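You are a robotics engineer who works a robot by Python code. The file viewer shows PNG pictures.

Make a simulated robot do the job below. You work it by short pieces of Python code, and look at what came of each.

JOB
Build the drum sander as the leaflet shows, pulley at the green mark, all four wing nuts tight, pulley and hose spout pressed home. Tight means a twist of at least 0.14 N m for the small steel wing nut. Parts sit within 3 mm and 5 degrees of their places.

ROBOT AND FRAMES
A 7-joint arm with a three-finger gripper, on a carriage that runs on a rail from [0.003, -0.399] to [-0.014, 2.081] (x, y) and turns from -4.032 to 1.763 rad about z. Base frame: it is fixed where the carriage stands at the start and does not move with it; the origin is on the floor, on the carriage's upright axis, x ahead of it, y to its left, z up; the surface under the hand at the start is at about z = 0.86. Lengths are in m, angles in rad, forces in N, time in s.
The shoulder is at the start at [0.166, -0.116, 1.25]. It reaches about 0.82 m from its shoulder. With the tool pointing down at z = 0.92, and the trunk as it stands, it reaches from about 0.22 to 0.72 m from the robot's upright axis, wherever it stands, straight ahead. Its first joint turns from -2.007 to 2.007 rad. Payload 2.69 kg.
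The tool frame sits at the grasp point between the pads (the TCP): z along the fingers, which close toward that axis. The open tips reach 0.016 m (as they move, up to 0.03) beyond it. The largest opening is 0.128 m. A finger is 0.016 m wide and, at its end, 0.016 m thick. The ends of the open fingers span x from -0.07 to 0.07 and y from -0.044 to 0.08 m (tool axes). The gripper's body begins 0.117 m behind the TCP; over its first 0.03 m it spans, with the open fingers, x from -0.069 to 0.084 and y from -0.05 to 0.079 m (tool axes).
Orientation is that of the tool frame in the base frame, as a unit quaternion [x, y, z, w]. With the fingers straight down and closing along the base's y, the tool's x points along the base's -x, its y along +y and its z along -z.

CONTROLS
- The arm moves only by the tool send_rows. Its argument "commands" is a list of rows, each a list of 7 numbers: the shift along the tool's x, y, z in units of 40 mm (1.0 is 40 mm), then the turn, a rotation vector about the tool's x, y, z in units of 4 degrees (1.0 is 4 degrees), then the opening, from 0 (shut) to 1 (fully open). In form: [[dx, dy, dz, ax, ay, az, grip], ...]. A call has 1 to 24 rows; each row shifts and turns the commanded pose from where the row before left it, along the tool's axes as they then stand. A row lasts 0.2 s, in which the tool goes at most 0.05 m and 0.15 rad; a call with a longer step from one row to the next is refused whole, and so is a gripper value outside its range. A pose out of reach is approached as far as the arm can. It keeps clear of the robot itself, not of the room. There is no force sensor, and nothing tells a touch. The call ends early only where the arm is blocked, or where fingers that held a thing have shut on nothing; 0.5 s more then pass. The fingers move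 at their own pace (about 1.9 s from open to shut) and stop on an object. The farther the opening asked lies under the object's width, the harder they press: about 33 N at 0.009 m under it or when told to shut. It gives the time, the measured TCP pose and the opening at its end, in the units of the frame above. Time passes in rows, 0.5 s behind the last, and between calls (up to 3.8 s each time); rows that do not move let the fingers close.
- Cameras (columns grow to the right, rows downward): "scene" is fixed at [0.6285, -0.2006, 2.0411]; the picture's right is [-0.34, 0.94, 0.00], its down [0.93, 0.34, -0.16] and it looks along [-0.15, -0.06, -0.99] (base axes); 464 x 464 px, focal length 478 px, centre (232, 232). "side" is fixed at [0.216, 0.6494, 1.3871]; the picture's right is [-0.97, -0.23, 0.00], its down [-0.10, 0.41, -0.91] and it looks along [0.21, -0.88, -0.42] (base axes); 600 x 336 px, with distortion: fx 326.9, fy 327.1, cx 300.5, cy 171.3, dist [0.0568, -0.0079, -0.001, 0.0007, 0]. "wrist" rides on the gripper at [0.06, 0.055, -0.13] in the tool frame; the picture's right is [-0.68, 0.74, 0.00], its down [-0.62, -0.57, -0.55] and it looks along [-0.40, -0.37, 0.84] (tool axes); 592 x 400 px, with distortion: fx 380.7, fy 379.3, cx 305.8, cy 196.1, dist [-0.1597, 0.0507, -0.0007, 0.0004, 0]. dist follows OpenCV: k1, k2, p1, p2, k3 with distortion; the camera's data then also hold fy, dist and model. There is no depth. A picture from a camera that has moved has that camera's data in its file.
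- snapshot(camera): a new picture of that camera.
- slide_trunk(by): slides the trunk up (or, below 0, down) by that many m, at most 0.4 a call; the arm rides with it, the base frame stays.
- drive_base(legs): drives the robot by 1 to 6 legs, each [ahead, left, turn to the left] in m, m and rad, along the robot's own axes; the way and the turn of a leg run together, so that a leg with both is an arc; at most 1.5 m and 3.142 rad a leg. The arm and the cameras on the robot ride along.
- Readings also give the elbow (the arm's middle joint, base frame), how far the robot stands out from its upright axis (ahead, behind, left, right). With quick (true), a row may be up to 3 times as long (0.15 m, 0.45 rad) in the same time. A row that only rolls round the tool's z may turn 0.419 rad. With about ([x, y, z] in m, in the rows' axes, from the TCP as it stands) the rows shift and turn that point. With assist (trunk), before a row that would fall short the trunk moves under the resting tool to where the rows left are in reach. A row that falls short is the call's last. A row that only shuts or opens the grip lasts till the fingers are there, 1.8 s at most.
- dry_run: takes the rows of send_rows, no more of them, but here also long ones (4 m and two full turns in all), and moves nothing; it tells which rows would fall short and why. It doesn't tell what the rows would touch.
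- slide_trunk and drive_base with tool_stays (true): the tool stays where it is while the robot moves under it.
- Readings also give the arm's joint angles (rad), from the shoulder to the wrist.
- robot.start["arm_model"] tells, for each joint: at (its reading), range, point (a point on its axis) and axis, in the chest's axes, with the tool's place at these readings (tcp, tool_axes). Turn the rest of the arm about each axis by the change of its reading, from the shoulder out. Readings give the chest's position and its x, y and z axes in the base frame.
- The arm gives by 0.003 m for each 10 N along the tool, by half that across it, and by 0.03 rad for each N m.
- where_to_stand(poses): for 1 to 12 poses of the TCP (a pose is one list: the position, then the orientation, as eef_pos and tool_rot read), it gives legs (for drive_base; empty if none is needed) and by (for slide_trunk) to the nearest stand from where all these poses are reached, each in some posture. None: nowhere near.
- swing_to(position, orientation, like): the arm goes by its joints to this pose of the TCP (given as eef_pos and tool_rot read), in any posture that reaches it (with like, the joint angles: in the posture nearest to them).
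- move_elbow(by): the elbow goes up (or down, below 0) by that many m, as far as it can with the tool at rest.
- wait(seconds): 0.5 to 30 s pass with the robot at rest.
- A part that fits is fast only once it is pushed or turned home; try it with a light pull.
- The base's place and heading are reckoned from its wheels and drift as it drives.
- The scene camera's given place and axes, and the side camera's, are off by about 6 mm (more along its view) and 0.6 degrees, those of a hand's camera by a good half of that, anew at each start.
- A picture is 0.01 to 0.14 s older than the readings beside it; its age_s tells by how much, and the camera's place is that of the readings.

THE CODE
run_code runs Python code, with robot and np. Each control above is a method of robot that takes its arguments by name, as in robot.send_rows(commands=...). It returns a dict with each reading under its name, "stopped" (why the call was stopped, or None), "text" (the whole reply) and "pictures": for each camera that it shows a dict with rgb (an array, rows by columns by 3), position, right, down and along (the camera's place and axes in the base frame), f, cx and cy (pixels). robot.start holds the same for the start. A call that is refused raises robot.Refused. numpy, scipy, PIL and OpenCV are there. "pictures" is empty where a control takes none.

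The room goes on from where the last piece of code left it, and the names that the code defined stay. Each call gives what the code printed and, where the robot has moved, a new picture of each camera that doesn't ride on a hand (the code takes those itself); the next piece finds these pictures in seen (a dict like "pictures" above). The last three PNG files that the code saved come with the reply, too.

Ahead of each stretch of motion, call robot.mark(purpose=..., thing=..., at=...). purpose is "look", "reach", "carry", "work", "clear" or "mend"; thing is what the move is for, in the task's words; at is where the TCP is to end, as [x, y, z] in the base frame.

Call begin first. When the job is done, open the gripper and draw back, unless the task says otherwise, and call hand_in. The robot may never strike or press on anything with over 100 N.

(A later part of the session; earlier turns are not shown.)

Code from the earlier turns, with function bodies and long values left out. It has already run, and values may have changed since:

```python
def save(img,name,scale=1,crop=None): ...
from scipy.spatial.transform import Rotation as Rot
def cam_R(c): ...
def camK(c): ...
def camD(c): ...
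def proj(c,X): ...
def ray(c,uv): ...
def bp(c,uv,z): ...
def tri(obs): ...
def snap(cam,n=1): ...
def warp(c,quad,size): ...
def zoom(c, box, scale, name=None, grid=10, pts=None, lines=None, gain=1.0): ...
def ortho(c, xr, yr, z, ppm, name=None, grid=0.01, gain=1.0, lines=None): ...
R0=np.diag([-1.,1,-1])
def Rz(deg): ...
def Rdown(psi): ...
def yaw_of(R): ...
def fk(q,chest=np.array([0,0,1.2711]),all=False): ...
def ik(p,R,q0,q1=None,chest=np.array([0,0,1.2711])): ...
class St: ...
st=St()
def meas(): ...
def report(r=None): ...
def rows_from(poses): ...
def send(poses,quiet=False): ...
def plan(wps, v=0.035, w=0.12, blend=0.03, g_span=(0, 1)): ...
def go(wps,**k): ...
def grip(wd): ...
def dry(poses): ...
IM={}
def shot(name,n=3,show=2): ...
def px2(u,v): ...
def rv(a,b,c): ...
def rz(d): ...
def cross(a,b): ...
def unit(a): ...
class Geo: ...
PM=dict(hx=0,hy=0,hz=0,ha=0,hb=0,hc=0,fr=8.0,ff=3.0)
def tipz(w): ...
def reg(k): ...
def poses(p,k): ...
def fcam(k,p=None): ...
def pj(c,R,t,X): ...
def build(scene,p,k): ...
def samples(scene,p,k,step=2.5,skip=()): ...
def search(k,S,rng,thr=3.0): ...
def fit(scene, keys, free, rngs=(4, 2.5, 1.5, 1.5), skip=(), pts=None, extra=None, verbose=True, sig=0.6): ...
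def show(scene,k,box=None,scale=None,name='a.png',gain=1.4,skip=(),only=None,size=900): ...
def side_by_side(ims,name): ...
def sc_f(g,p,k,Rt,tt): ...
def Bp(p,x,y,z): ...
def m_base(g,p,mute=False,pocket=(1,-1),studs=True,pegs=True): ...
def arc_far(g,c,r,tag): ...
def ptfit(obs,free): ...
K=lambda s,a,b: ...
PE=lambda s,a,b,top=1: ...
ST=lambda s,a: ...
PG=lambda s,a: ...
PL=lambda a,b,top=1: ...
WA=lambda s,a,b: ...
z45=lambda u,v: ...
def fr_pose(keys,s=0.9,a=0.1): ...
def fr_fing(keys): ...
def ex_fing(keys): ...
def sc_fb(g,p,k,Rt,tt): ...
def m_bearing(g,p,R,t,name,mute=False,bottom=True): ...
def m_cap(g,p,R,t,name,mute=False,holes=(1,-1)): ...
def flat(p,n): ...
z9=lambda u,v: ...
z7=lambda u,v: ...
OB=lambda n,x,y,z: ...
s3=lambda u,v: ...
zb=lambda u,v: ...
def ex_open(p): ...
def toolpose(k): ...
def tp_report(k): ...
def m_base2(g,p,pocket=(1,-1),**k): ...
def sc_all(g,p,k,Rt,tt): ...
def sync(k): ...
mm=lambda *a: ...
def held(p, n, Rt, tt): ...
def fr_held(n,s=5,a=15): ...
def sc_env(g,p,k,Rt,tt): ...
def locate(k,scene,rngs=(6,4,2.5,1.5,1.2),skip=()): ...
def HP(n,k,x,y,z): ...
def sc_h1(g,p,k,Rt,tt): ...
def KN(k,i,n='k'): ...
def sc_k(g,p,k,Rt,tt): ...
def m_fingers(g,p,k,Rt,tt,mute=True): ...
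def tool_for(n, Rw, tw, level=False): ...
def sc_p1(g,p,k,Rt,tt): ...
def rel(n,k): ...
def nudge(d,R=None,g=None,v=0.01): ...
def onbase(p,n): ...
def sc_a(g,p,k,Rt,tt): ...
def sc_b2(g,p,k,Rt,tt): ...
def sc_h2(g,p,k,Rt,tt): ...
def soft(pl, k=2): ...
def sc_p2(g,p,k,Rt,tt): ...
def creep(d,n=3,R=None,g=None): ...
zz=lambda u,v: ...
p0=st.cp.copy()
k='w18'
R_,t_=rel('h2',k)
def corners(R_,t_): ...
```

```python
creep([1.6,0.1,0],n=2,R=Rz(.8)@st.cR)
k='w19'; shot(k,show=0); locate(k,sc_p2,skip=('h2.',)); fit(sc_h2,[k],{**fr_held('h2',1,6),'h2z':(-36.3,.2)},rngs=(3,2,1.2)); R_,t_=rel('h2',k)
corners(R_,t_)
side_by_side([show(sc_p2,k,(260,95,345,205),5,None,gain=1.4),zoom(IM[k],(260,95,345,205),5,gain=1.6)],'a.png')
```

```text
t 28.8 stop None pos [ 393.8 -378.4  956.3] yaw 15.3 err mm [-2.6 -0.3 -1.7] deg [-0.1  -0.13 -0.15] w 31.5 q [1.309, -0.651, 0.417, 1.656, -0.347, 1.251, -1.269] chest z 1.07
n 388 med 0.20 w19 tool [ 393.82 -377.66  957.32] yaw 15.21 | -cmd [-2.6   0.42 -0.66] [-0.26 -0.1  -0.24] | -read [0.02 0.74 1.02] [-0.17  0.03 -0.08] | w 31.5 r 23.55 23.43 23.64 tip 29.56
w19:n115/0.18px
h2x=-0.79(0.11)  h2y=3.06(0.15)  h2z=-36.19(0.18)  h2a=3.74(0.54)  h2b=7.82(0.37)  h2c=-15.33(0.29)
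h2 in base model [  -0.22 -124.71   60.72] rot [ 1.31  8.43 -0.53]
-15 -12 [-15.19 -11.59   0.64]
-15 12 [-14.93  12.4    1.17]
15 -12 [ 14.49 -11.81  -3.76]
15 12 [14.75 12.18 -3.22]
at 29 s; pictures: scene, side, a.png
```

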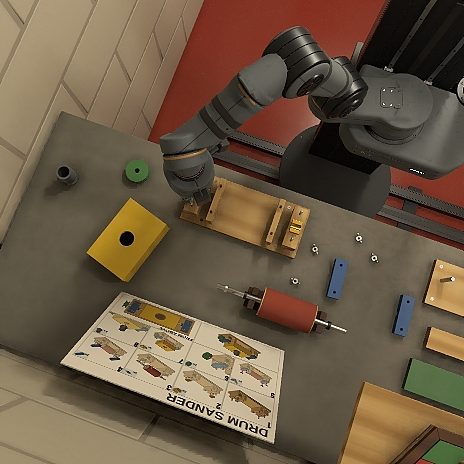

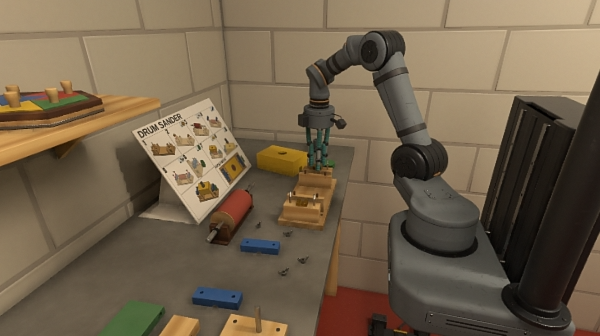

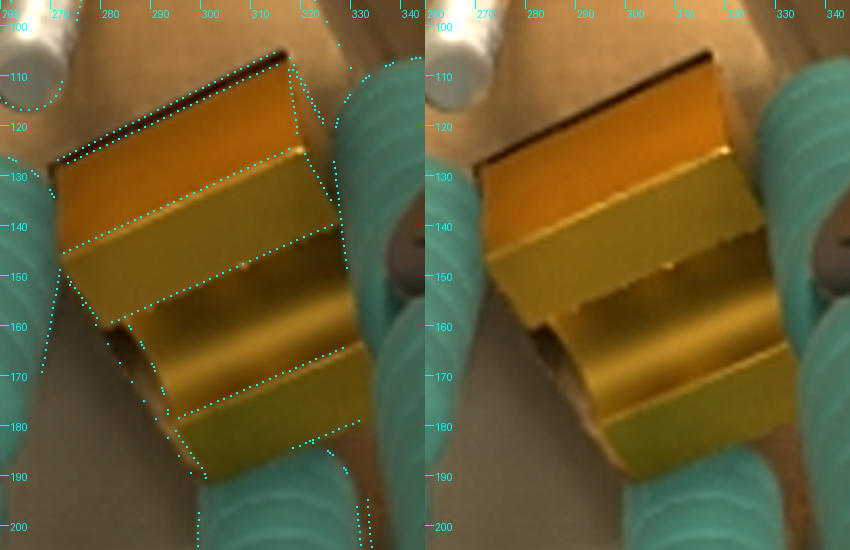

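```python
robot.mark(purpose='carry',thing='second brass bearing',at=[0.394,-0.378,0.953])
creep([-0.2,-0.3,-4.8],n=3)
k='w20'; shot(k,show=0); locate(k,sc_p2,skip=('h2.',)); fit(sc_h2,[k],{**fr_held('h2',1,6),'h2z':(-35.8,.4)},rngs=(3,2,1.2),skip=('h2.bot',)); R_,t_=rel('h2',k)
corners(R_,t_)
side_by_side([show(sc_p2,k,(260,95,345,205),5,None,gain=1.4),zoom(IM[k],(260,95,345,205),5,gain=1.6)],'a.png')
```

```text
t 29.6 stop None pos [ 394.5 -378.7  953.8] yaw 15.3 err mm [-1.7 -0.3  0.6] deg [ 0.03 -0.23 -0.15] w 31.5 q [1.311, -0.649, 0.424, 1.658, -0.342, 1.243, -1.271] chest z 1.0701
n 371 med 0.20 w20 tool [ 393.82 -378.22  954.71] yaw 15.23 | -cmd [-2.4   0.16  1.52] [-0.15 -0.15 -0.22] | -read [-0.68  0.48  0.91] [-0.18  0.08 -0.06] | w 31.5 r 23.52 23.44 23.57 tip 29.64
w20:n91/0.18px
h2x=-0.66(0.22)  h2y=2.95(0.25)  h2z=-35.80(0.37)  h2a=3.33(0.66)  h2b=6.82(0.48)  h2c=-16.04(0.34)
h2 in base model [-3.0000e-02 -1.2526e+02  5.8500e+01] rot [ 1.25  7.31 -1.21]
-15 -12 [-15.18 -11.96  -1.84]
-15 12 [-14.64  12.03  -1.35]
15 -12 [ 14.57 -12.55  -5.66]
15 12 [15.11 11.44 -5.17]
at 30 s; pictures: scene, side, a.png
```

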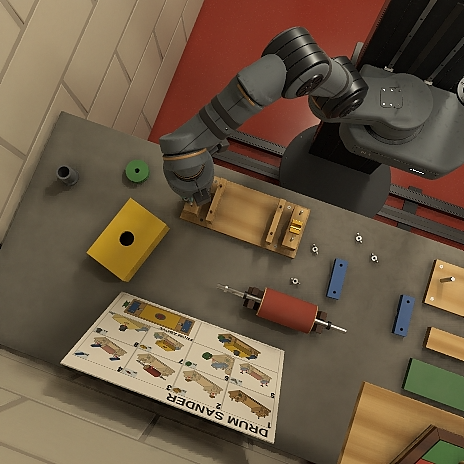

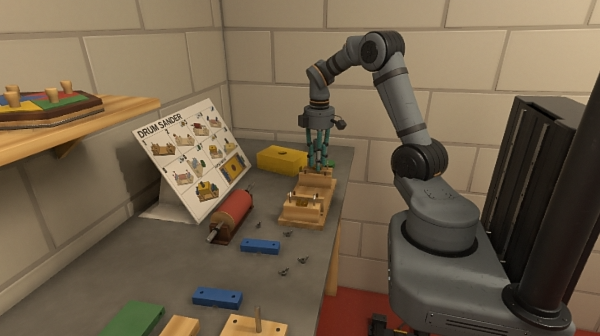

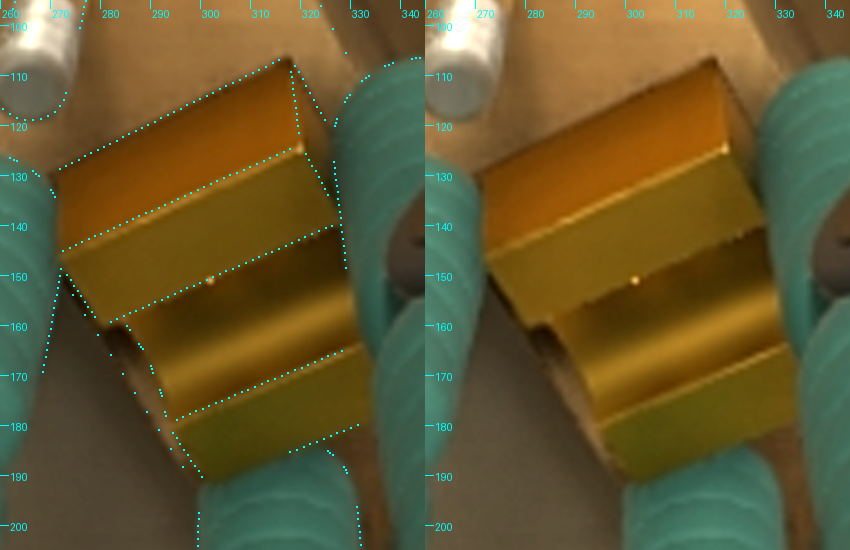

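```python
robot.mark(purpose='clear',thing='second brass bearing',at=[0.393,-0.378,1.005])
grip(0.0365)
k='w21'; shot(k,show=0)
PM.update(p2x=0,p2y=-125,p2z=57,p2a=0,p2b=0,p2c=0)
def sc_a(g,p,k,Rt,tt):
    m_fingers(g,p,k,Rt,tt,False); m_base(g,p)
    for n in ('p1','p2'): m_bearing(g,p,*onbase(p,n),n,bottom=False)
locate(k,sc_a,skip=('p2.',)); fit(sc_a,[k],fr_held('p2',2,4),rngs=(3,2,1.2))
side_by_side([show(sc_a,k,(260,95,345,205),5,None,gain=1.4),zoom(IM[k],(260,95,345,205),5,gain=1.6)],'a.png')
```

```text
t 30.2 stop None pos [ 394.3 -380.4  953.9] yaw 15.3 err mm [-1.9 -2.   0.7] deg [ 0.14 -0.21 -0.15] w 36.6 q [1.311, -0.648, 0.428, 1.655, -0.34, 1.243, -1.274] chest z 1.07
n 408 med 0.20 w21 tool [ 394.26 -379.49  953.48] yaw 15.29 | -cmd [-1.96 -1.11  0.3 ] [-0.04 -0.12 -0.15] | -read [-0.04  0.91 -0.42] [-0.18  0.09  0.  ] | w 36.6 r 26.40 26.31 26.51 tip 29.89
w21:n518/0.19px
p2x=0.80(0.52)  p2y=-125.57(0.35)  p2z=56.43(0.80)  p2a=0.40(0.85)  p2b=-0.82(0.73)  p2c=-0.23(0.33)
at 30 s; pictures: scene, side, a.png
```

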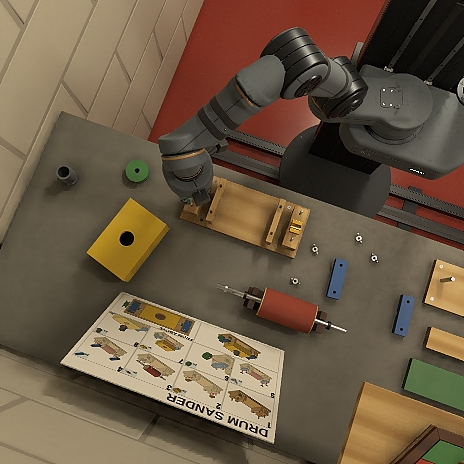

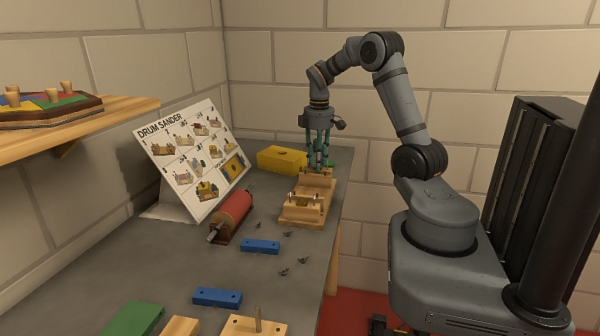

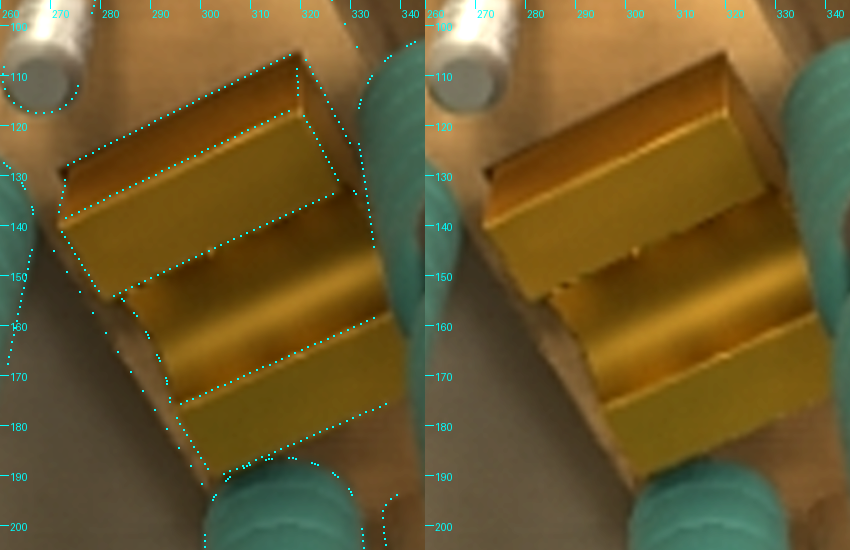

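```python
PM.update(dR=35,dL=66,ds=6,dE1=143,dE2=176,dC=104,dct=3.5,dcr=9.5,dS=153,dSt=2.5,dSr=8.5,d0x=578,d0y=-76,d0z=905,d0a=0,d0c=0)
def m_drum(g,p,R,t,name='drum',mute=False,stub=True):
    g.frame(R,t,name,mute)
    def cyl(y0,y1,r,tag,ends=(0,1)):
        a,b=(0,y0,0),(0,y1,0); g.sil(a,b,r,tag); g.ocyl(a,b,r)
        for e in ends: g.circ((a,b)[e],r,tag+'end',ax=1)
    cyl(-p['dL'],p['dL'],p['dR'],'body')
    for s in (1,-1):
        cyl(s*p['dC']-p['dct'],s*p['dC']+p['dct'],p['dcr'],'collar'); cyl(s*p['dL'],s*(p['dC']-p['dct']),p['ds'],'shaft',(0,))
    cyl(p['dC']+p['dct'],p['dE1'],p['ds'],'shaft'); cyl(-p['dC']-p['dct'],-p['dS']+p['dSt'],p['ds'],'shaft',(0,))
    cyl(-p['dS']-p['dSt'],-p['dS']+p['dSt'],p['dSr'],'shoulder')
    if stub: cyl(-p['dS']-p['dSt'],-p['dE2'],p['dsr'],'stub',(1,))
PM['dsr']=6
def drum0(p): return rv(p['d0a'],0,0)@rz(p['d0c']),np.array([p['d0x'],p['d0y'],p['d0z']])
DP=lambda f:(lambda p:drum0(p)[0]@np.array([0,f(p),0.])+drum0(p)[1])
ptfit([('w11',DP(lambda p:p['dE1']),px2(561,540)),('w11',DP(lambda p:p['dL']),px2(436,686)),('w11',DP(lambda p:p['dC']),px2(489,624)),('S',DP(lambda p:p['dE1']),s3(1040,993)),('S',DP(lambda p:-p['dE2']),s3(651,856)),('S',DP(lambda p:-p['dS']),s3(679,866)),('S',DP(lambda p:p['dC']),s3(989,975)),('S',DP(lambda p:-p['dC']),s3(737,887)),
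('w1',DP(lambda p:-p['dE2']),px2(885,277)),('w1',DP(lambda p:-p['dS']),px2(918,253)),('w2',DP(lambda p:p['dC']),px2(1137,387)),('w2',DP(lambda p:-p['dC']),px2(779,650)),('D',DP(lambda p:p['dE1']),z7(196,771))],{n:10 for n in 'd0x d0y d0z d0c dE1 dE2 dC dS dL'.split()})
def sc_d(g,p,k,Rt,tt):
    m_fingers(g,p,k,Rt,tt,True); m_drum(g,p,*drum0(p))
    for s in (1,-1): g.obox((-24,s*86-8,-45),(24,s*86+8,2))
kk=['w0','w1','w2','w3','w5','w11','w14','S','D']
fit(sc_d,kk,{n:3 for n in 'd0x d0y d0z d0c dE1 dE2 dC dS dL dR ds dct dcr dSt dSr dsr'.split()},rngs=(3,2,1.5,1.2))
side_by_side([show(sc_d,'w11',(140,240,310,400),4,None),show(sc_d,'w1',(425,90,500,160),7,None)],'a.png'); show(sc_d,'S',only=['drum'],name='b.png');
```

```text
[0.8 0.4 0.  0.6 0.9 0.2 0.9 0.5 0.3 0.3 0.4 0.7 1. ]
d0x=581.4  d0y=-78.4  d0z=905.1  d0c=0.6  dE1=146.0  dE2=172.5  dC=103.5  dS=151.1  dL=64.7
w0:n95/0.37px w1:n68/0.18px w2:n209/0.22px w3:n56/0.27px w5:n103/0.20px w11:n185/0.16px w14:n19/0.21px S:n212/0.28px D:n127/0.27px
d0x=581.73(0.06)  d0y=-78.67(0.05)  d0z=903.87(0.07)  d0c=0.43(0.02)  dE1=144.92(0.14)  dE2=173.72(0.18)  dC=103.50(0.07)  dS=151.07(0.14)  dL=64.02(0.05)  dR=34.77(0.05)  ds=6.01(0.04)  dct=3.48(0.07)  dcr=9.87(0.07)  dSt=3.08(0.13)  dSr=8.96(0.21)  dsr=6.31(0.13)
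at 30 s; pictures: a.png, b.png
```

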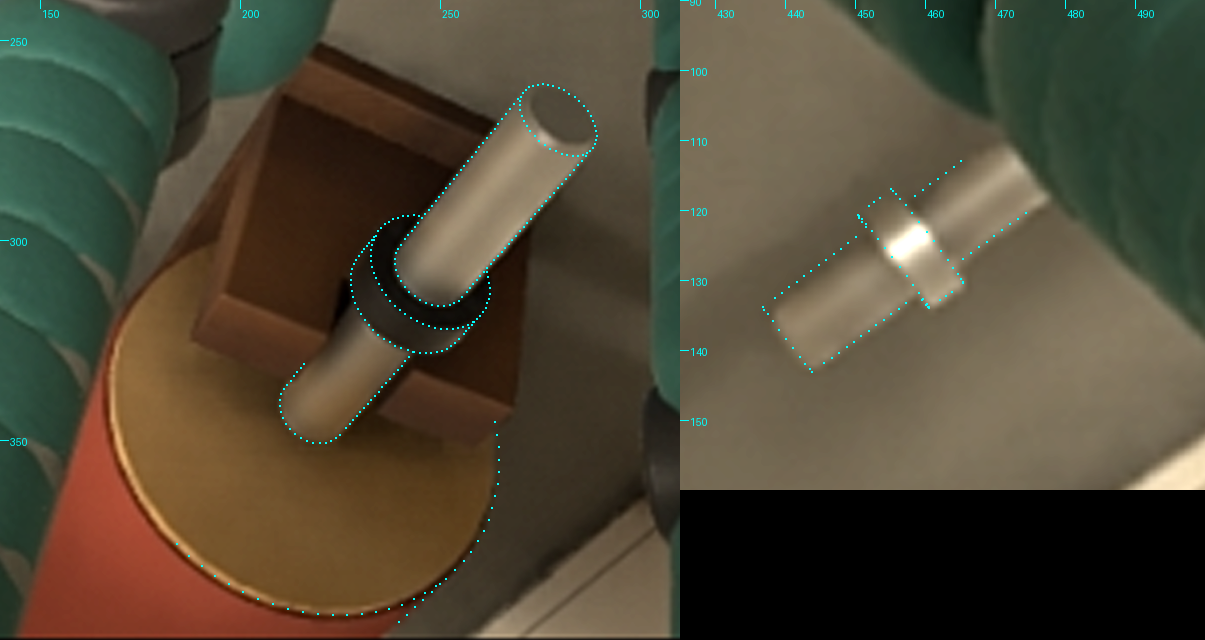

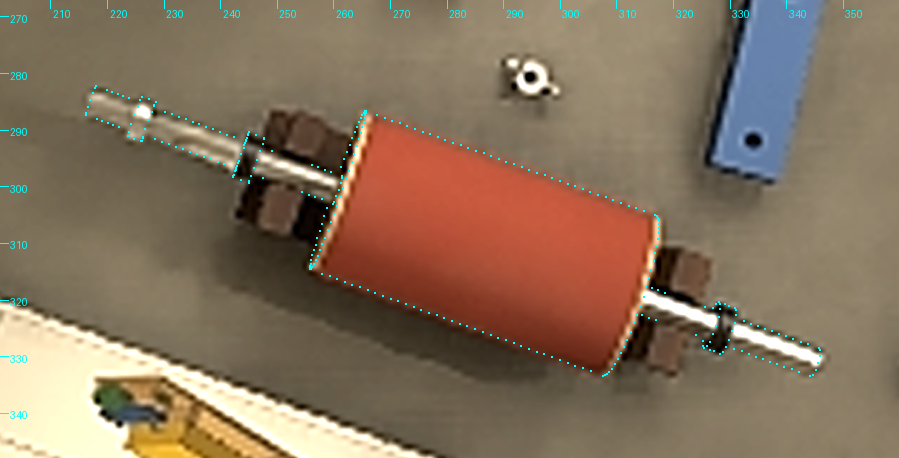

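```python
st.cp=st.cp+mm(-1.3,0,0)
Rg=Rdown(30+PM['d0c']); pg=np.array([PM['d0x']-14.3,PM['d0y']-1.0,916.5])
robot.mark(purpose='reach',thing='sanding drum',at=list(mm(pg)))
send(soft(plan([(st.cp+mm(-1,0,68),None,None),(mm(pg[0]-8,pg[1]-12,1015),Rg,0.120),(mm(pg[0],pg[1],958),Rg,0.120)],v=0.04,blend=0.025),1))
k='w22'; shot(k)
def sc_d2(g,p,k,Rt,tt):
    sc_env(g,p,k,Rt,tt); m_drum(g,p,*drum0(p))
    for s in (1,-1): g.obox((-24,s*80-8,-45),(24,s*80+8,2))
locate(k,sc_d2)
```

```text
t 33.7 stop None pos [569.3 -81.5 956.2] yaw 30.5 err mm [ 1.9 -1.8 -1.8] deg [ 0.03 -0.11  0.06] w 120.1 q [0.787, -0.862, 0.51, 1.496, -0.377, 1.335, -0.833] chest z 1.0704
n 263 med 0.14 w22 tool [568.45 -82.77 956.1 ] yaw 30.54 | -cmd [ 1.02 -3.11 -1.9 ] [-0.08 -0.09  0.11] | -read [-0.85 -1.27 -0.1 ] [-0.11  0.02  0.05] | w 120.1 r 67.83 67.97 67.81 tip 18.89
at 34 s; pictures: scene, side, w_w22.png
```

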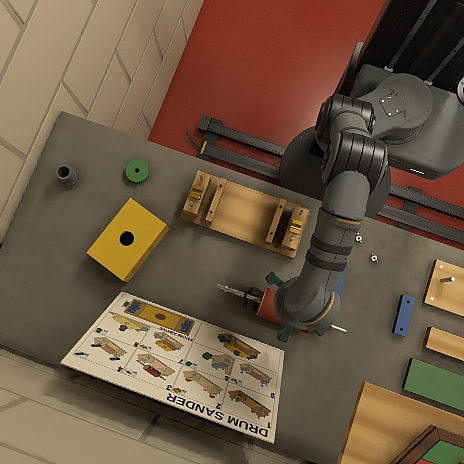

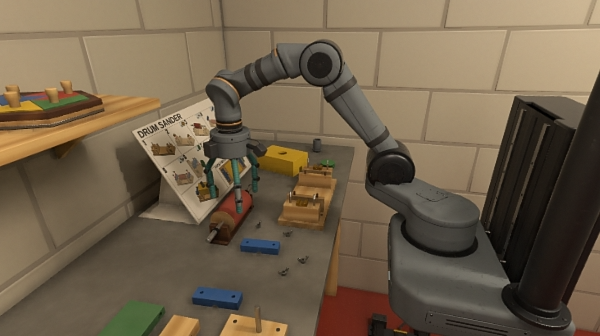

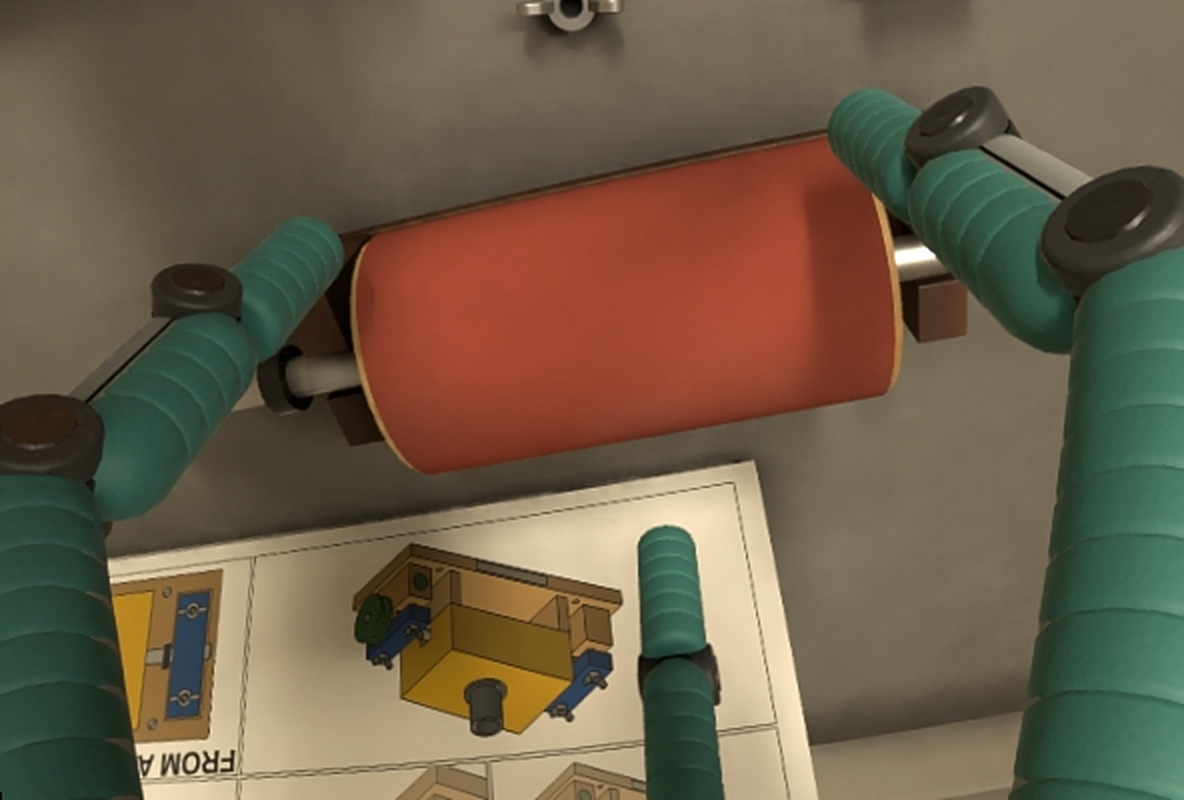

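```python
sync('w22')
pg=np.array([PM['d0x']-14.3,PM['d0y']-0.7,916.0])
send(plan([(mm(pg),Rg,None)],v=0.025)+[(mm(pg),Rg,0.086/0.128)])
k='w23'; shot(k,show=0); locate(k,sc_d2)
show(sc_d2,k,(60,20,540,330),2,'a.png',gain=1.2);
```

```text
sync by [ 1.02 -3.11 -1.9 ]
t 35.8 stop None pos [566.2 -79.4 917.8] yaw 30.4 err mm [-1.2 -0.   1.8] deg [-0.13 -0.39 -0.05] w 94.2 q [0.867, -0.969, 0.588, 1.538, -0.326, 1.187, -0.754] chest z 1.071
n 236 med 0.32 w23 tool [566.58 -78.9  919.65] yaw 30.57 | -cmd [-0.85  0.47  3.65] [ 0.04 -0.3   0.14] | -read [0.38 0.5  1.85] [0.17 0.09 0.19] | w 94.2 r 55.15 55.14 55.39 tip 25.20
at 36 s; pictures: scene, side, a.png
```

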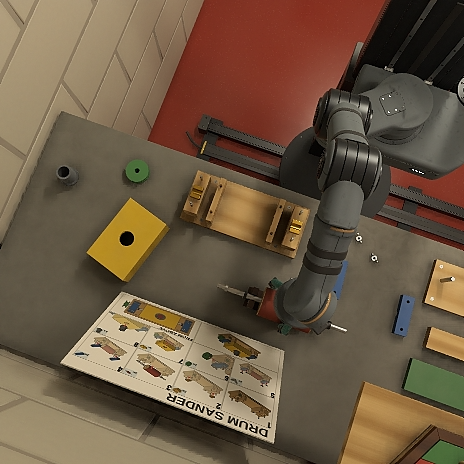

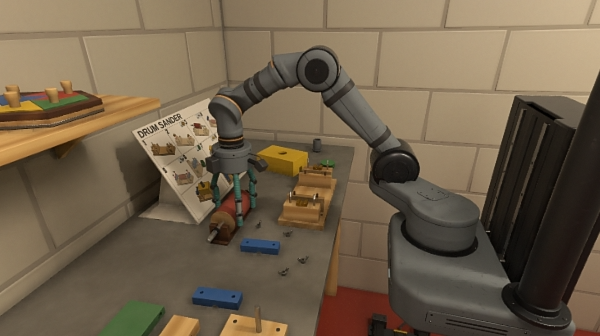

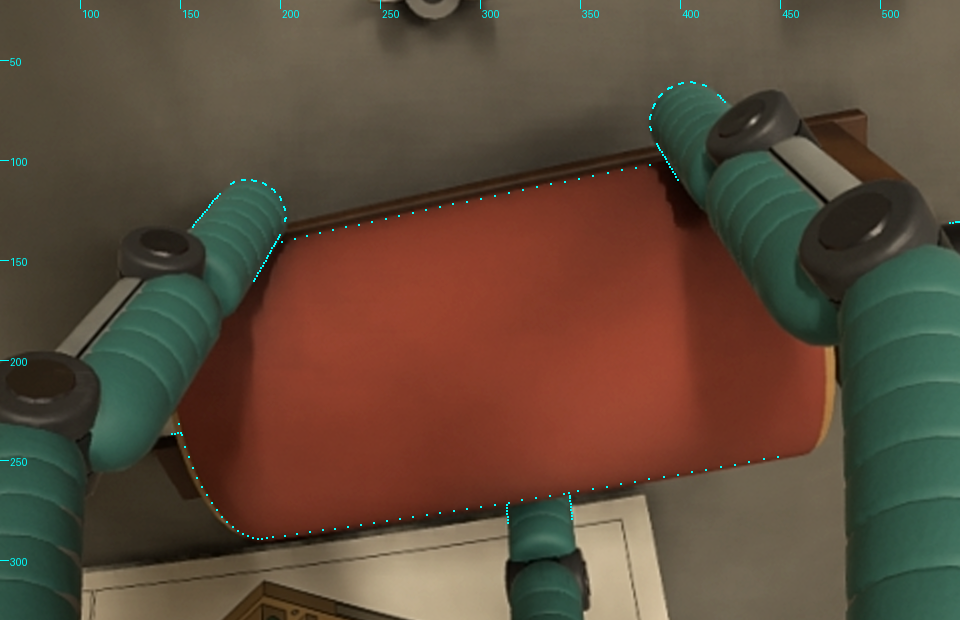

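```python
tt,Rt=toolpose('w23'); H=Rt@R0; Rd,td=drum0(PM); o=H.T@(td-tt)
PM.update(h3x=o[0],h3y=o[1],h3z=o[2],h3a=0,h3b=0,h3c=PM['d0c']-yaw_of(Rt)); print(o)
pt,Rt_=tool_for('h3',rz(PM['Byaw']),Bp(PM,0,0,72+17),level=True); print(pt)
robot.mark(purpose='carry',thing='sanding drum',at=list(mm(pt-[0,0,17])))
st.cp=st.cp+mm(-0.8,1.5,2)
send(soft(plan([(st.cp+mm(0,0,110),None,None),(mm(pt[0],pt[1],1035),Rt_,None),(mm(pt),Rt_,None)],v=0.03,blend=0.035)))
k='w24'; shot(k)
def heldD(p,Rt,tt):
    H=Rt@R0; return H@rz(p['h3c'])@rv(p['h3a'],0,0),tt+H@np.array([p['h3x'],p['h3y'],p['h3z']])
def sc_p3(g,p,k,Rt,tt): sc_a(g,p,k,Rt,tt); m_drum(g,p,*heldD(p,Rt,tt))
locate(k,sc_p3,skip=('drum.',))
```

```text
[ 13.0811936   -7.4704917  -15.85453613]
[ 376.62783336 -250.5849829   965.25540885]
t 39.8 stop None pos [ 377.8 -249.9  964.6] yaw 30.4 err mm [ 1.2  0.7 -0.7] deg [ 0.03 -0.11 -0.14] w 94.2 q [1.292, -0.942, 0.155, 2.018, -0.309, 1.136, -1.189] chest z 1.0702
n 640 med 0.22 w24 tool [ 377.35 -249.65  965.29] yaw 30.43 | -cmd [0.72 0.93 0.04] [-0.09  0.17 -0.09] | -read [-0.45  0.25  0.69] [-0.12  0.28  0.05] | w 94.2 r 54.91 54.91 54.99 tip 25.46
at 40 s; pictures: scene, side, w_w24.png
```

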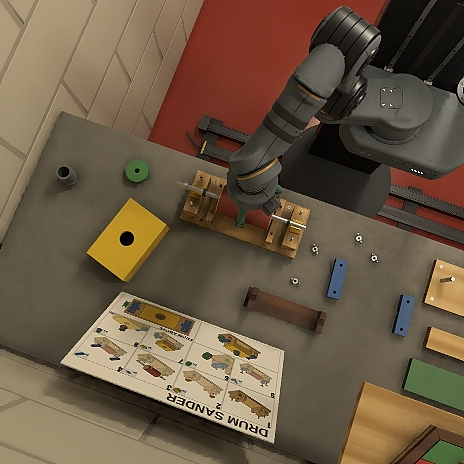

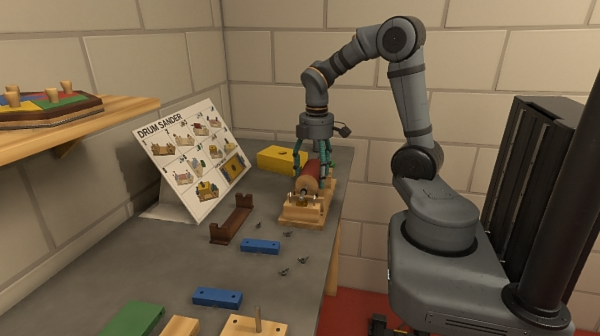

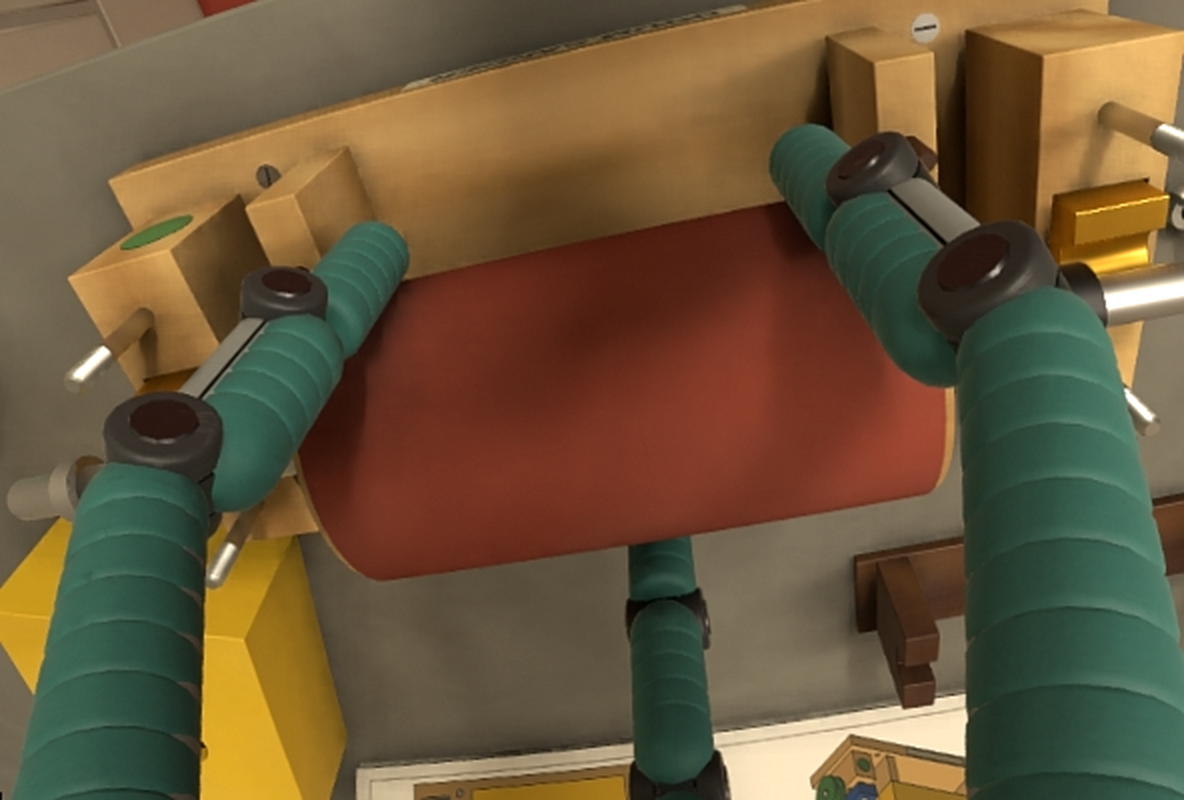

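```python
def sc_h3(g,p,k,Rt,tt): m_fingers(g,p,k,Rt,tt,True); m_drum(g,p,*heldD(p,Rt,tt))
FH3={'h3x':3,'h3y':3,'h3z':3,'h3a':2,'h3c':2}
fit(sc_h3,['w24'],FH3,rngs=(5,3,2,1.2))
def relD(k):
    tt,Rt=toolpose(k); R,t=heldD(PM,Rt,tt); Rb=rz(PM['Byaw'])
    for y in (125,0,-125): print(y,np.round(Rb.T@(R@[0,y,0]+t-Bp(PM,0,0,0)),2))
relD('w24')
show(sc_p3,'w24',(0,0,592,320),2.6,'a.png',gain=1.3);
```

```text
w24:n183/0.32px
h3x=13.19(0.07)  h3y=-7.07(0.08)  h3z=-15.59(0.07)  h3a=-0.65(0.06)  h3c=-30.47(0.04)
125 [  1.5  126.27  87.64]
0 [ 0.57  1.28 89.26]
-125 [  -0.35 -123.71   90.87]
at 40 s; pictures: a.png
```

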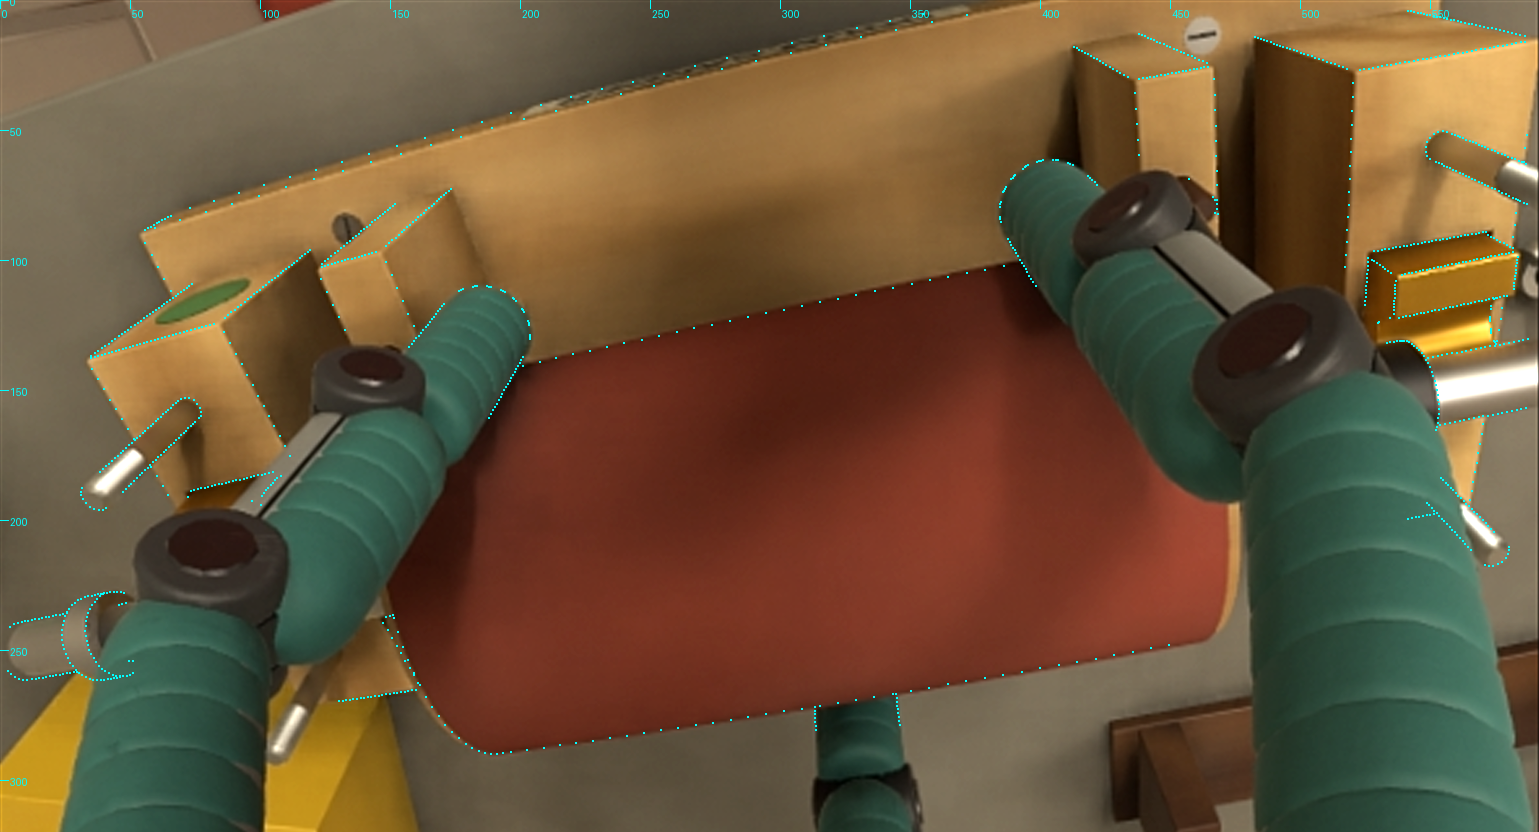

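```python
creep([-0.4,-1.3,-11.5],n=3,R=rv(.4,0,.35)@st.cR)
k='w25'; shot(k,show=0); locate(k,sc_p3,skip=('drum.',)); fit(sc_h3,['w24',k],FH3,rngs=(2,1.2)); relD(k)
```

```text
t 40.7 stop None pos [ 377.7 -251.3  952.4] yaw 31.0 err mm [ 1.5  0.6 -1.4] deg [-0.09 -0.27  0.09] w 94.2 q [1.3, -0.946, 0.178, 2.047, -0.281, 1.07, -1.187] chest z 1.0702
n 624 med 0.23 w25 tool [ 376.9  -250.79  952.52] yaw 30.97 | -cmd [ 0.67  1.09 -1.23] [-0.15 -0.06  0.09] | -read [-0.8   0.51  0.12] [-0.06  0.21  0.  ] | w 94.2 r 54.91 54.91 55.04 tip 25.42
w24:n182/0.32px w25:n177/0.36px
h3x=13.15(0.05)  h3y=-7.07(0.05)  h3z=-15.63(0.05)  h3a=-0.66(0.04)  h3c=-30.46(0.03)
125 [-1.1000e-01  1.2535e+02  7.5630e+01]
0 [ 0.14  0.35 76.51]
-125 [   0.39 -124.64   77.39]
at 41 s; pictures: scene, side
```

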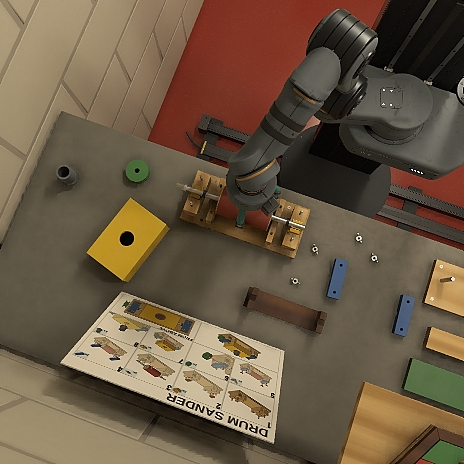

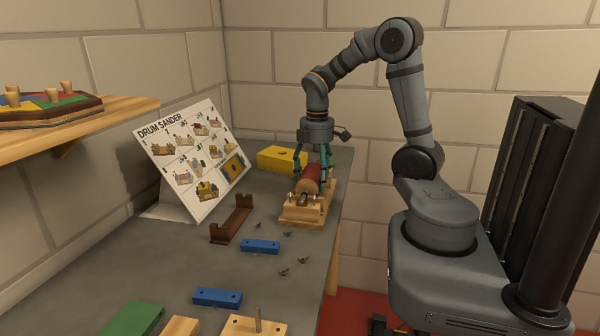

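```python
creep([0.1,-0.3,-6.0],n=3)
k='w26'; shot(k,show=0); locate(k,sc_p3,skip=('drum.',)); fit(sc_h3,[k],FH3,rngs=(2,1.2)); relD(k)
```

```text
t 41.5 stop None pos [ 376.8 -251.   949.3] yaw 30.5 err mm [0.5 1.2 1.5] deg [ 0.08 -0.46 -0.39] w 94.2 q [1.306, -0.948, 0.183, 2.059, -0.265, 1.044, -1.182] chest z 1.0703
n 608 med 0.24 w26 tool [ 376.19 -250.11  948.68] yaw 30.61 | -cmd [-0.14  2.07  0.93] [ 0.14 -0.35 -0.26] | -read [-0.61  0.89 -0.62] [0.05 0.11 0.12] | w 94.2 r 54.93 54.92 55.08 tip 25.38
w26:n174/0.31px
h3x=13.17(0.07)  h3y=-7.07(0.08)  h3z=-15.65(0.07)  h3a=-0.59(0.06)  h3c=-30.48(0.04)
125 [1.1000e-01 1.2603e+02 7.2620e+01]
0 [-0.46  1.03 72.73]
-125 [  -1.03 -123.97   72.85]
at 42 s; pictures: scene, side
```

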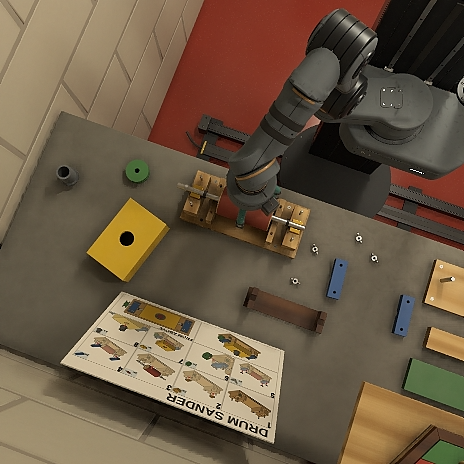

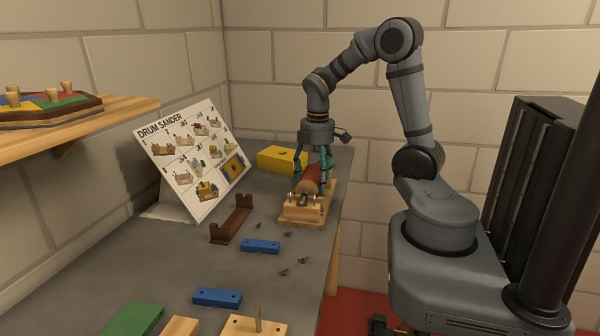

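```python
creep([0.4,-0.9,-0.6],n=1)
robot.mark(purpose='clear',thing='sanding drum',at=[0.377,-0.251,1.02])
grip(0.110)
k='w27'; shot(k,show=0)
PM.update(p3x=0,p3y=0.5,p3z=72,p3a=0,p3b=0,p3c=0)
def sc_b(g,p,k,Rt,tt): sc_a(g,p,k,Rt,tt); m_drum(g,p,*onbase(p,'p3'))
FP3={'p3x':3,'p3y':3,'p3z':3,'p3a':2,'p3c':2}
locate(k,sc_b,skip=('drum.',)); fit(sc_b,[k],FP3,rngs=(3,2,1.2))
show(sc_b,k,(0,0,592,320),2.4,'a.png',gain=1.3);
```

```text
t 41.9 stop None pos [ 376.8 -251.2  949.3] yaw 30.5 err mm [0.1 1.9 2.1] deg [ 0.08 -0.46 -0.39] w 94.2 q [1.306, -0.946, 0.185, 2.058, -0.265, 1.045, -1.183] chest z 1.0703
t 42.8 stop None pos [ 375.8 -252.4  945.9] yaw 31.0 err mm [-0.9  0.7 -1.3] deg [-0.29  0.03  0.09] w 110.1 q [1.3, -0.946, 0.194, 2.058, -0.274, 1.042, -1.178] chest z 1.0702
n 517 med 0.19 w27 tool [ 376.29 -251.15  945.99] yaw 30.92 | -cmd [-0.44  1.93 -1.17] [-0.25  0.21  0.05] | -read [0.49 1.25 0.09] [ 0.04  0.18 -0.04] | w 110.1 r 62.91 62.91 62.93 tip 21.82
w27:n656/0.15px
p3x=-1.11(0.11)  p3y=1.38(0.13)  p3z=72.65(0.15)  p3a=0.10(0.17)  p3c=0.08(0.13)
at 43 s; pictures: scene, side, a.png
```

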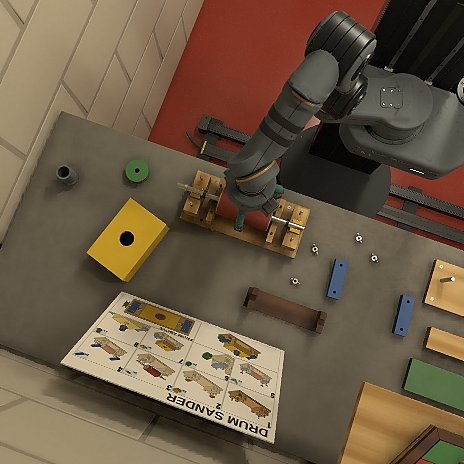

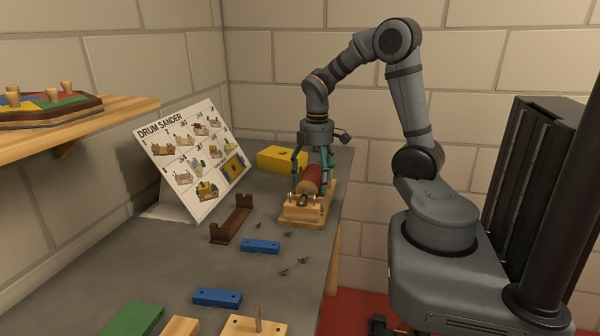

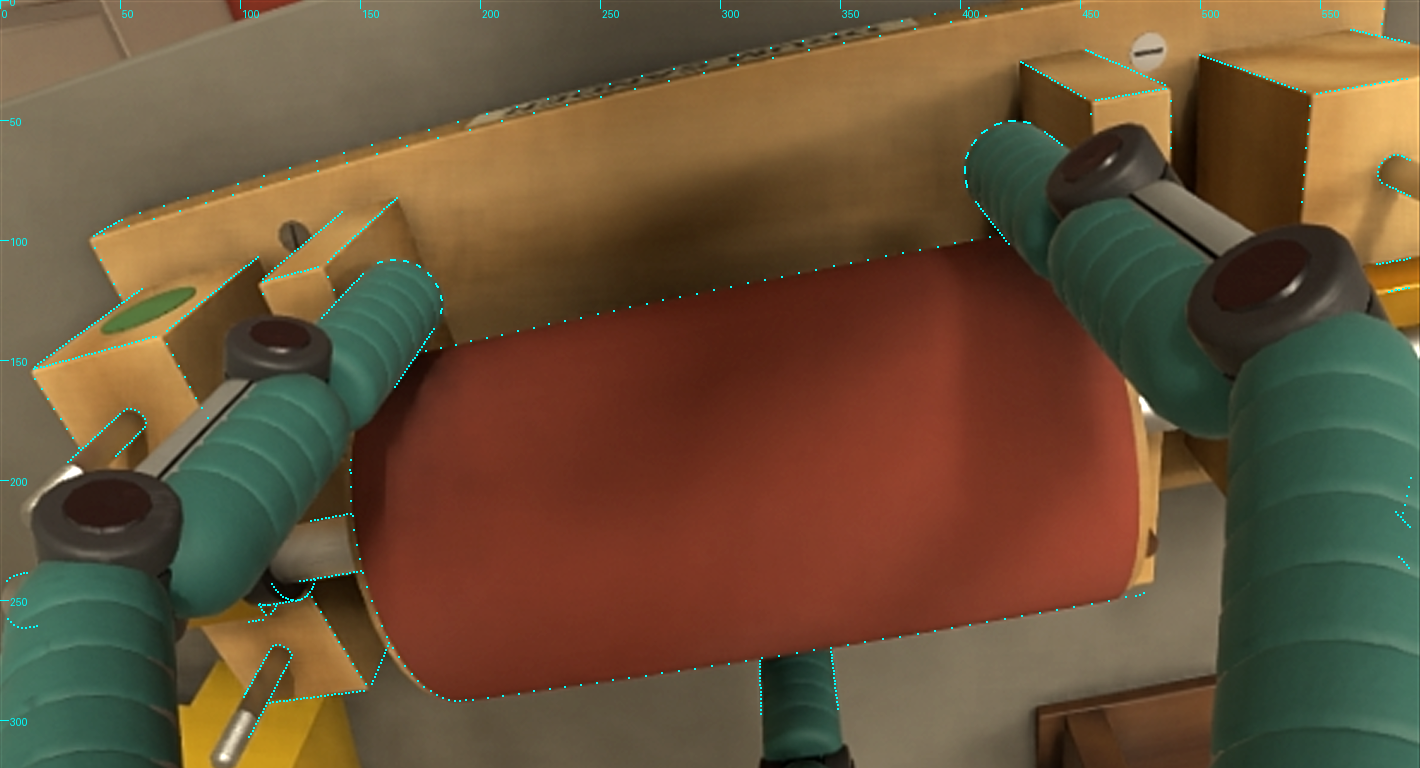

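```python
Rg=Rdown(60+PM['c1yaw']); pg=np.array([PM['c1x'],PM['c1y'],896.8])+rz(PM['c1yaw'])@[0,7.5,0]
go([(st.cp+mm(0,0,72),None,None)],v=0.035)
shot('w28',show=0)
robot.mark(purpose='reach',thing='first blue cap',at=list(mm(pg)))
send(soft(plan([(mm(pg[0]-3,pg[1]-10,1015),Rg,0.060),(mm(pg[0],pg[1],922),Rg,0.060)],v=0.04,blend=0.05),1))
k='w29'; shot(k); locate(k,sc_env)
PM['dR']=35.0
locate('w28',sc_b,skip=('drum.',)); fit(sc_b,['w27','w28'],FP3,rngs=(3,2,1.2))
```

```text
t 44.0 stop None pos [ 374.2 -250.9 1017. ] yaw 31.0 err mm [-2.5  2.2 -2.2] deg [-0.15 -0.05  0.09] w 110.1 q [1.26, -0.892, 0.077, 1.881, -0.393, 1.398, -1.307] chest z 1.0702
t 46.9 stop None pos [464.4  23.1 921.5] yaw 64.7 err mm [-1.2 -0.1 -0.5] deg [-0.03  0.25  0.13] w 60.2 q [0.829, -1.269, 0.349, 1.939, -0.267, 1.0, -0.955] chest z 1.0714
n 437 med 0.15 w29 tool [464.07  25.32 922.12] yaw 64.62 | -cmd [-1.51  2.13  0.12] [-0.23  0.07  0.08] | -read [-0.33  2.22  0.62] [-0.21 -0.19 -0.05] | w 60.2 r 37.92 38.02 38.00 tip 29.59
n 608 med 0.18 w28 tool [ 375.26 -250.37 1018.08] yaw 30.91 | -cmd [-1.47  2.71 -1.07] [-0.2  -0.01  0.04] | -read [1.06 0.53 1.08] [-0.05  0.04 -0.05] | w 110.1 r 62.94 62.98 62.92 tip 21.89
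w27:n656/0.16px w28:n781/0.16px
p3x=-0.48(0.07)  p3y=0.88(0.07)  p3z=71.70(0.10)  p3a=0.09(0.09)  p3c=0.07(0.06)
at 47 s; pictures: scene, side, w_w29.png
```

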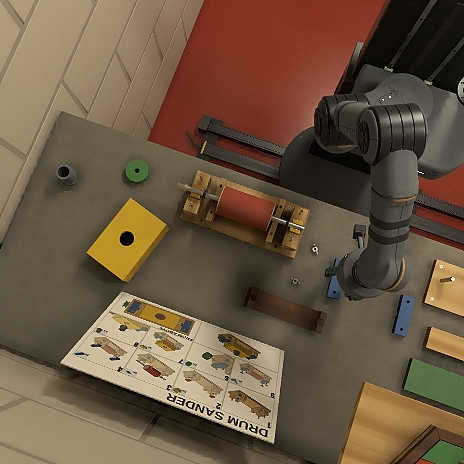

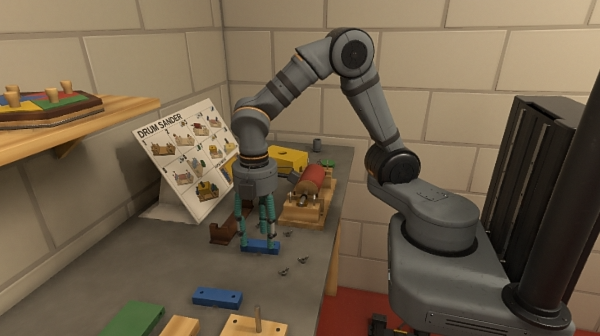

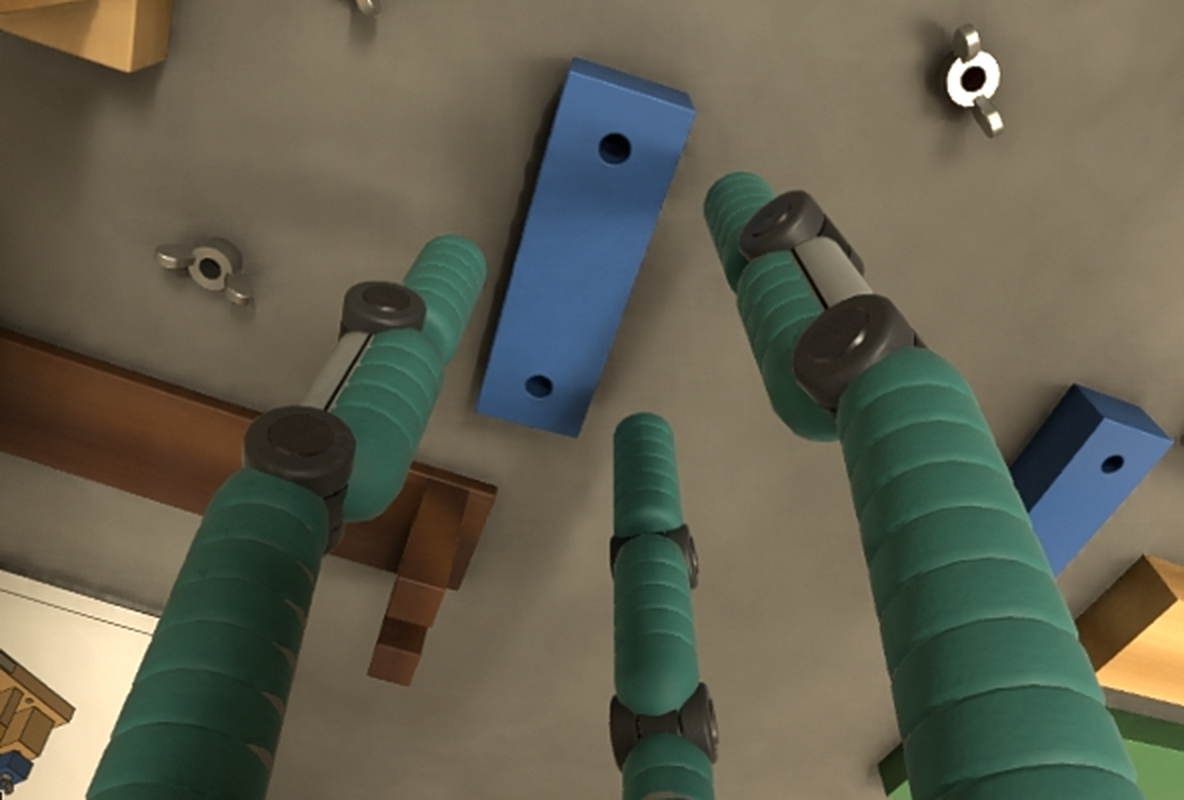

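```python
sync('w29')
send(plan([(mm(pg),Rg,None)],v=0.02)+[(mm(pg),Rg,0.034/0.128)])
k='w30'; shot(k,show=0); locate(k,sc_env)
def init_held(n,k,R,t):
    tt,Rt=toolpose(k); H=Rt@R0; o=H.T@(t-tt); M=H.T@R; c=np.degrees(np.arctan2(M[1,0],M[0,0])); ab=np.degrees(Rot.from_matrix(M@rz(-c)).as_rotvec())
    PM.update({n+'x':o[0],n+'y':o[1],n+'z':o[2],n+'a':ab[0],n+'b':ab[1],n+'c':c}); print(n,np.round([*o,*ab[:2],c],2))
init_held('h4',k,*flat(PM,'c1'))
def sc_h4(g,p,k,Rt,tt): m_fingers(g,p,k,Rt,tt,True); m_cap(g,p,*held(p,'h4',Rt,tt),'h4')
fit(sc_h4,[k],fr_held('h4',1.5,1.5),rngs=(3,2,1.2))
show(sc_h4,k,size=700);
```

```text
sync by [-1.51  2.13  0.12]
t 48.7 stop None pos [467.8  20.3 896.4] yaw 64.6 err mm [ 2.2 -2.9 -0.4] deg [-0.03  0.26  0.04] w 43.2 q [0.846, -1.272, 0.41, 1.967, -0.236, 0.895, -0.935] chest z 1.0714
n 394 med 0.20 w30 tool [466.23  23.44 896.42] yaw 64.24 | -cmd [ 0.65  0.24 -0.38] [-0.72 -0.11 -0.31] | -read [-1.57  3.14  0.02] [-0.69 -0.37 -0.34] | w 43.2 r 29.67 29.61 29.92 tip 30.02
h4 [ -6.6   -3.04 -36.11   0.41  -0.6  -59.69]
w30:n211/0.11px
h4x=-6.80(0.07)  h4y=-3.10(0.08)  h4z=-36.07(0.17)  h4a=0.32(0.17)  h4b=-0.21(0.18)  h4c=-59.81(0.07)
at 49 s; pictures: scene, side, a.png
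```

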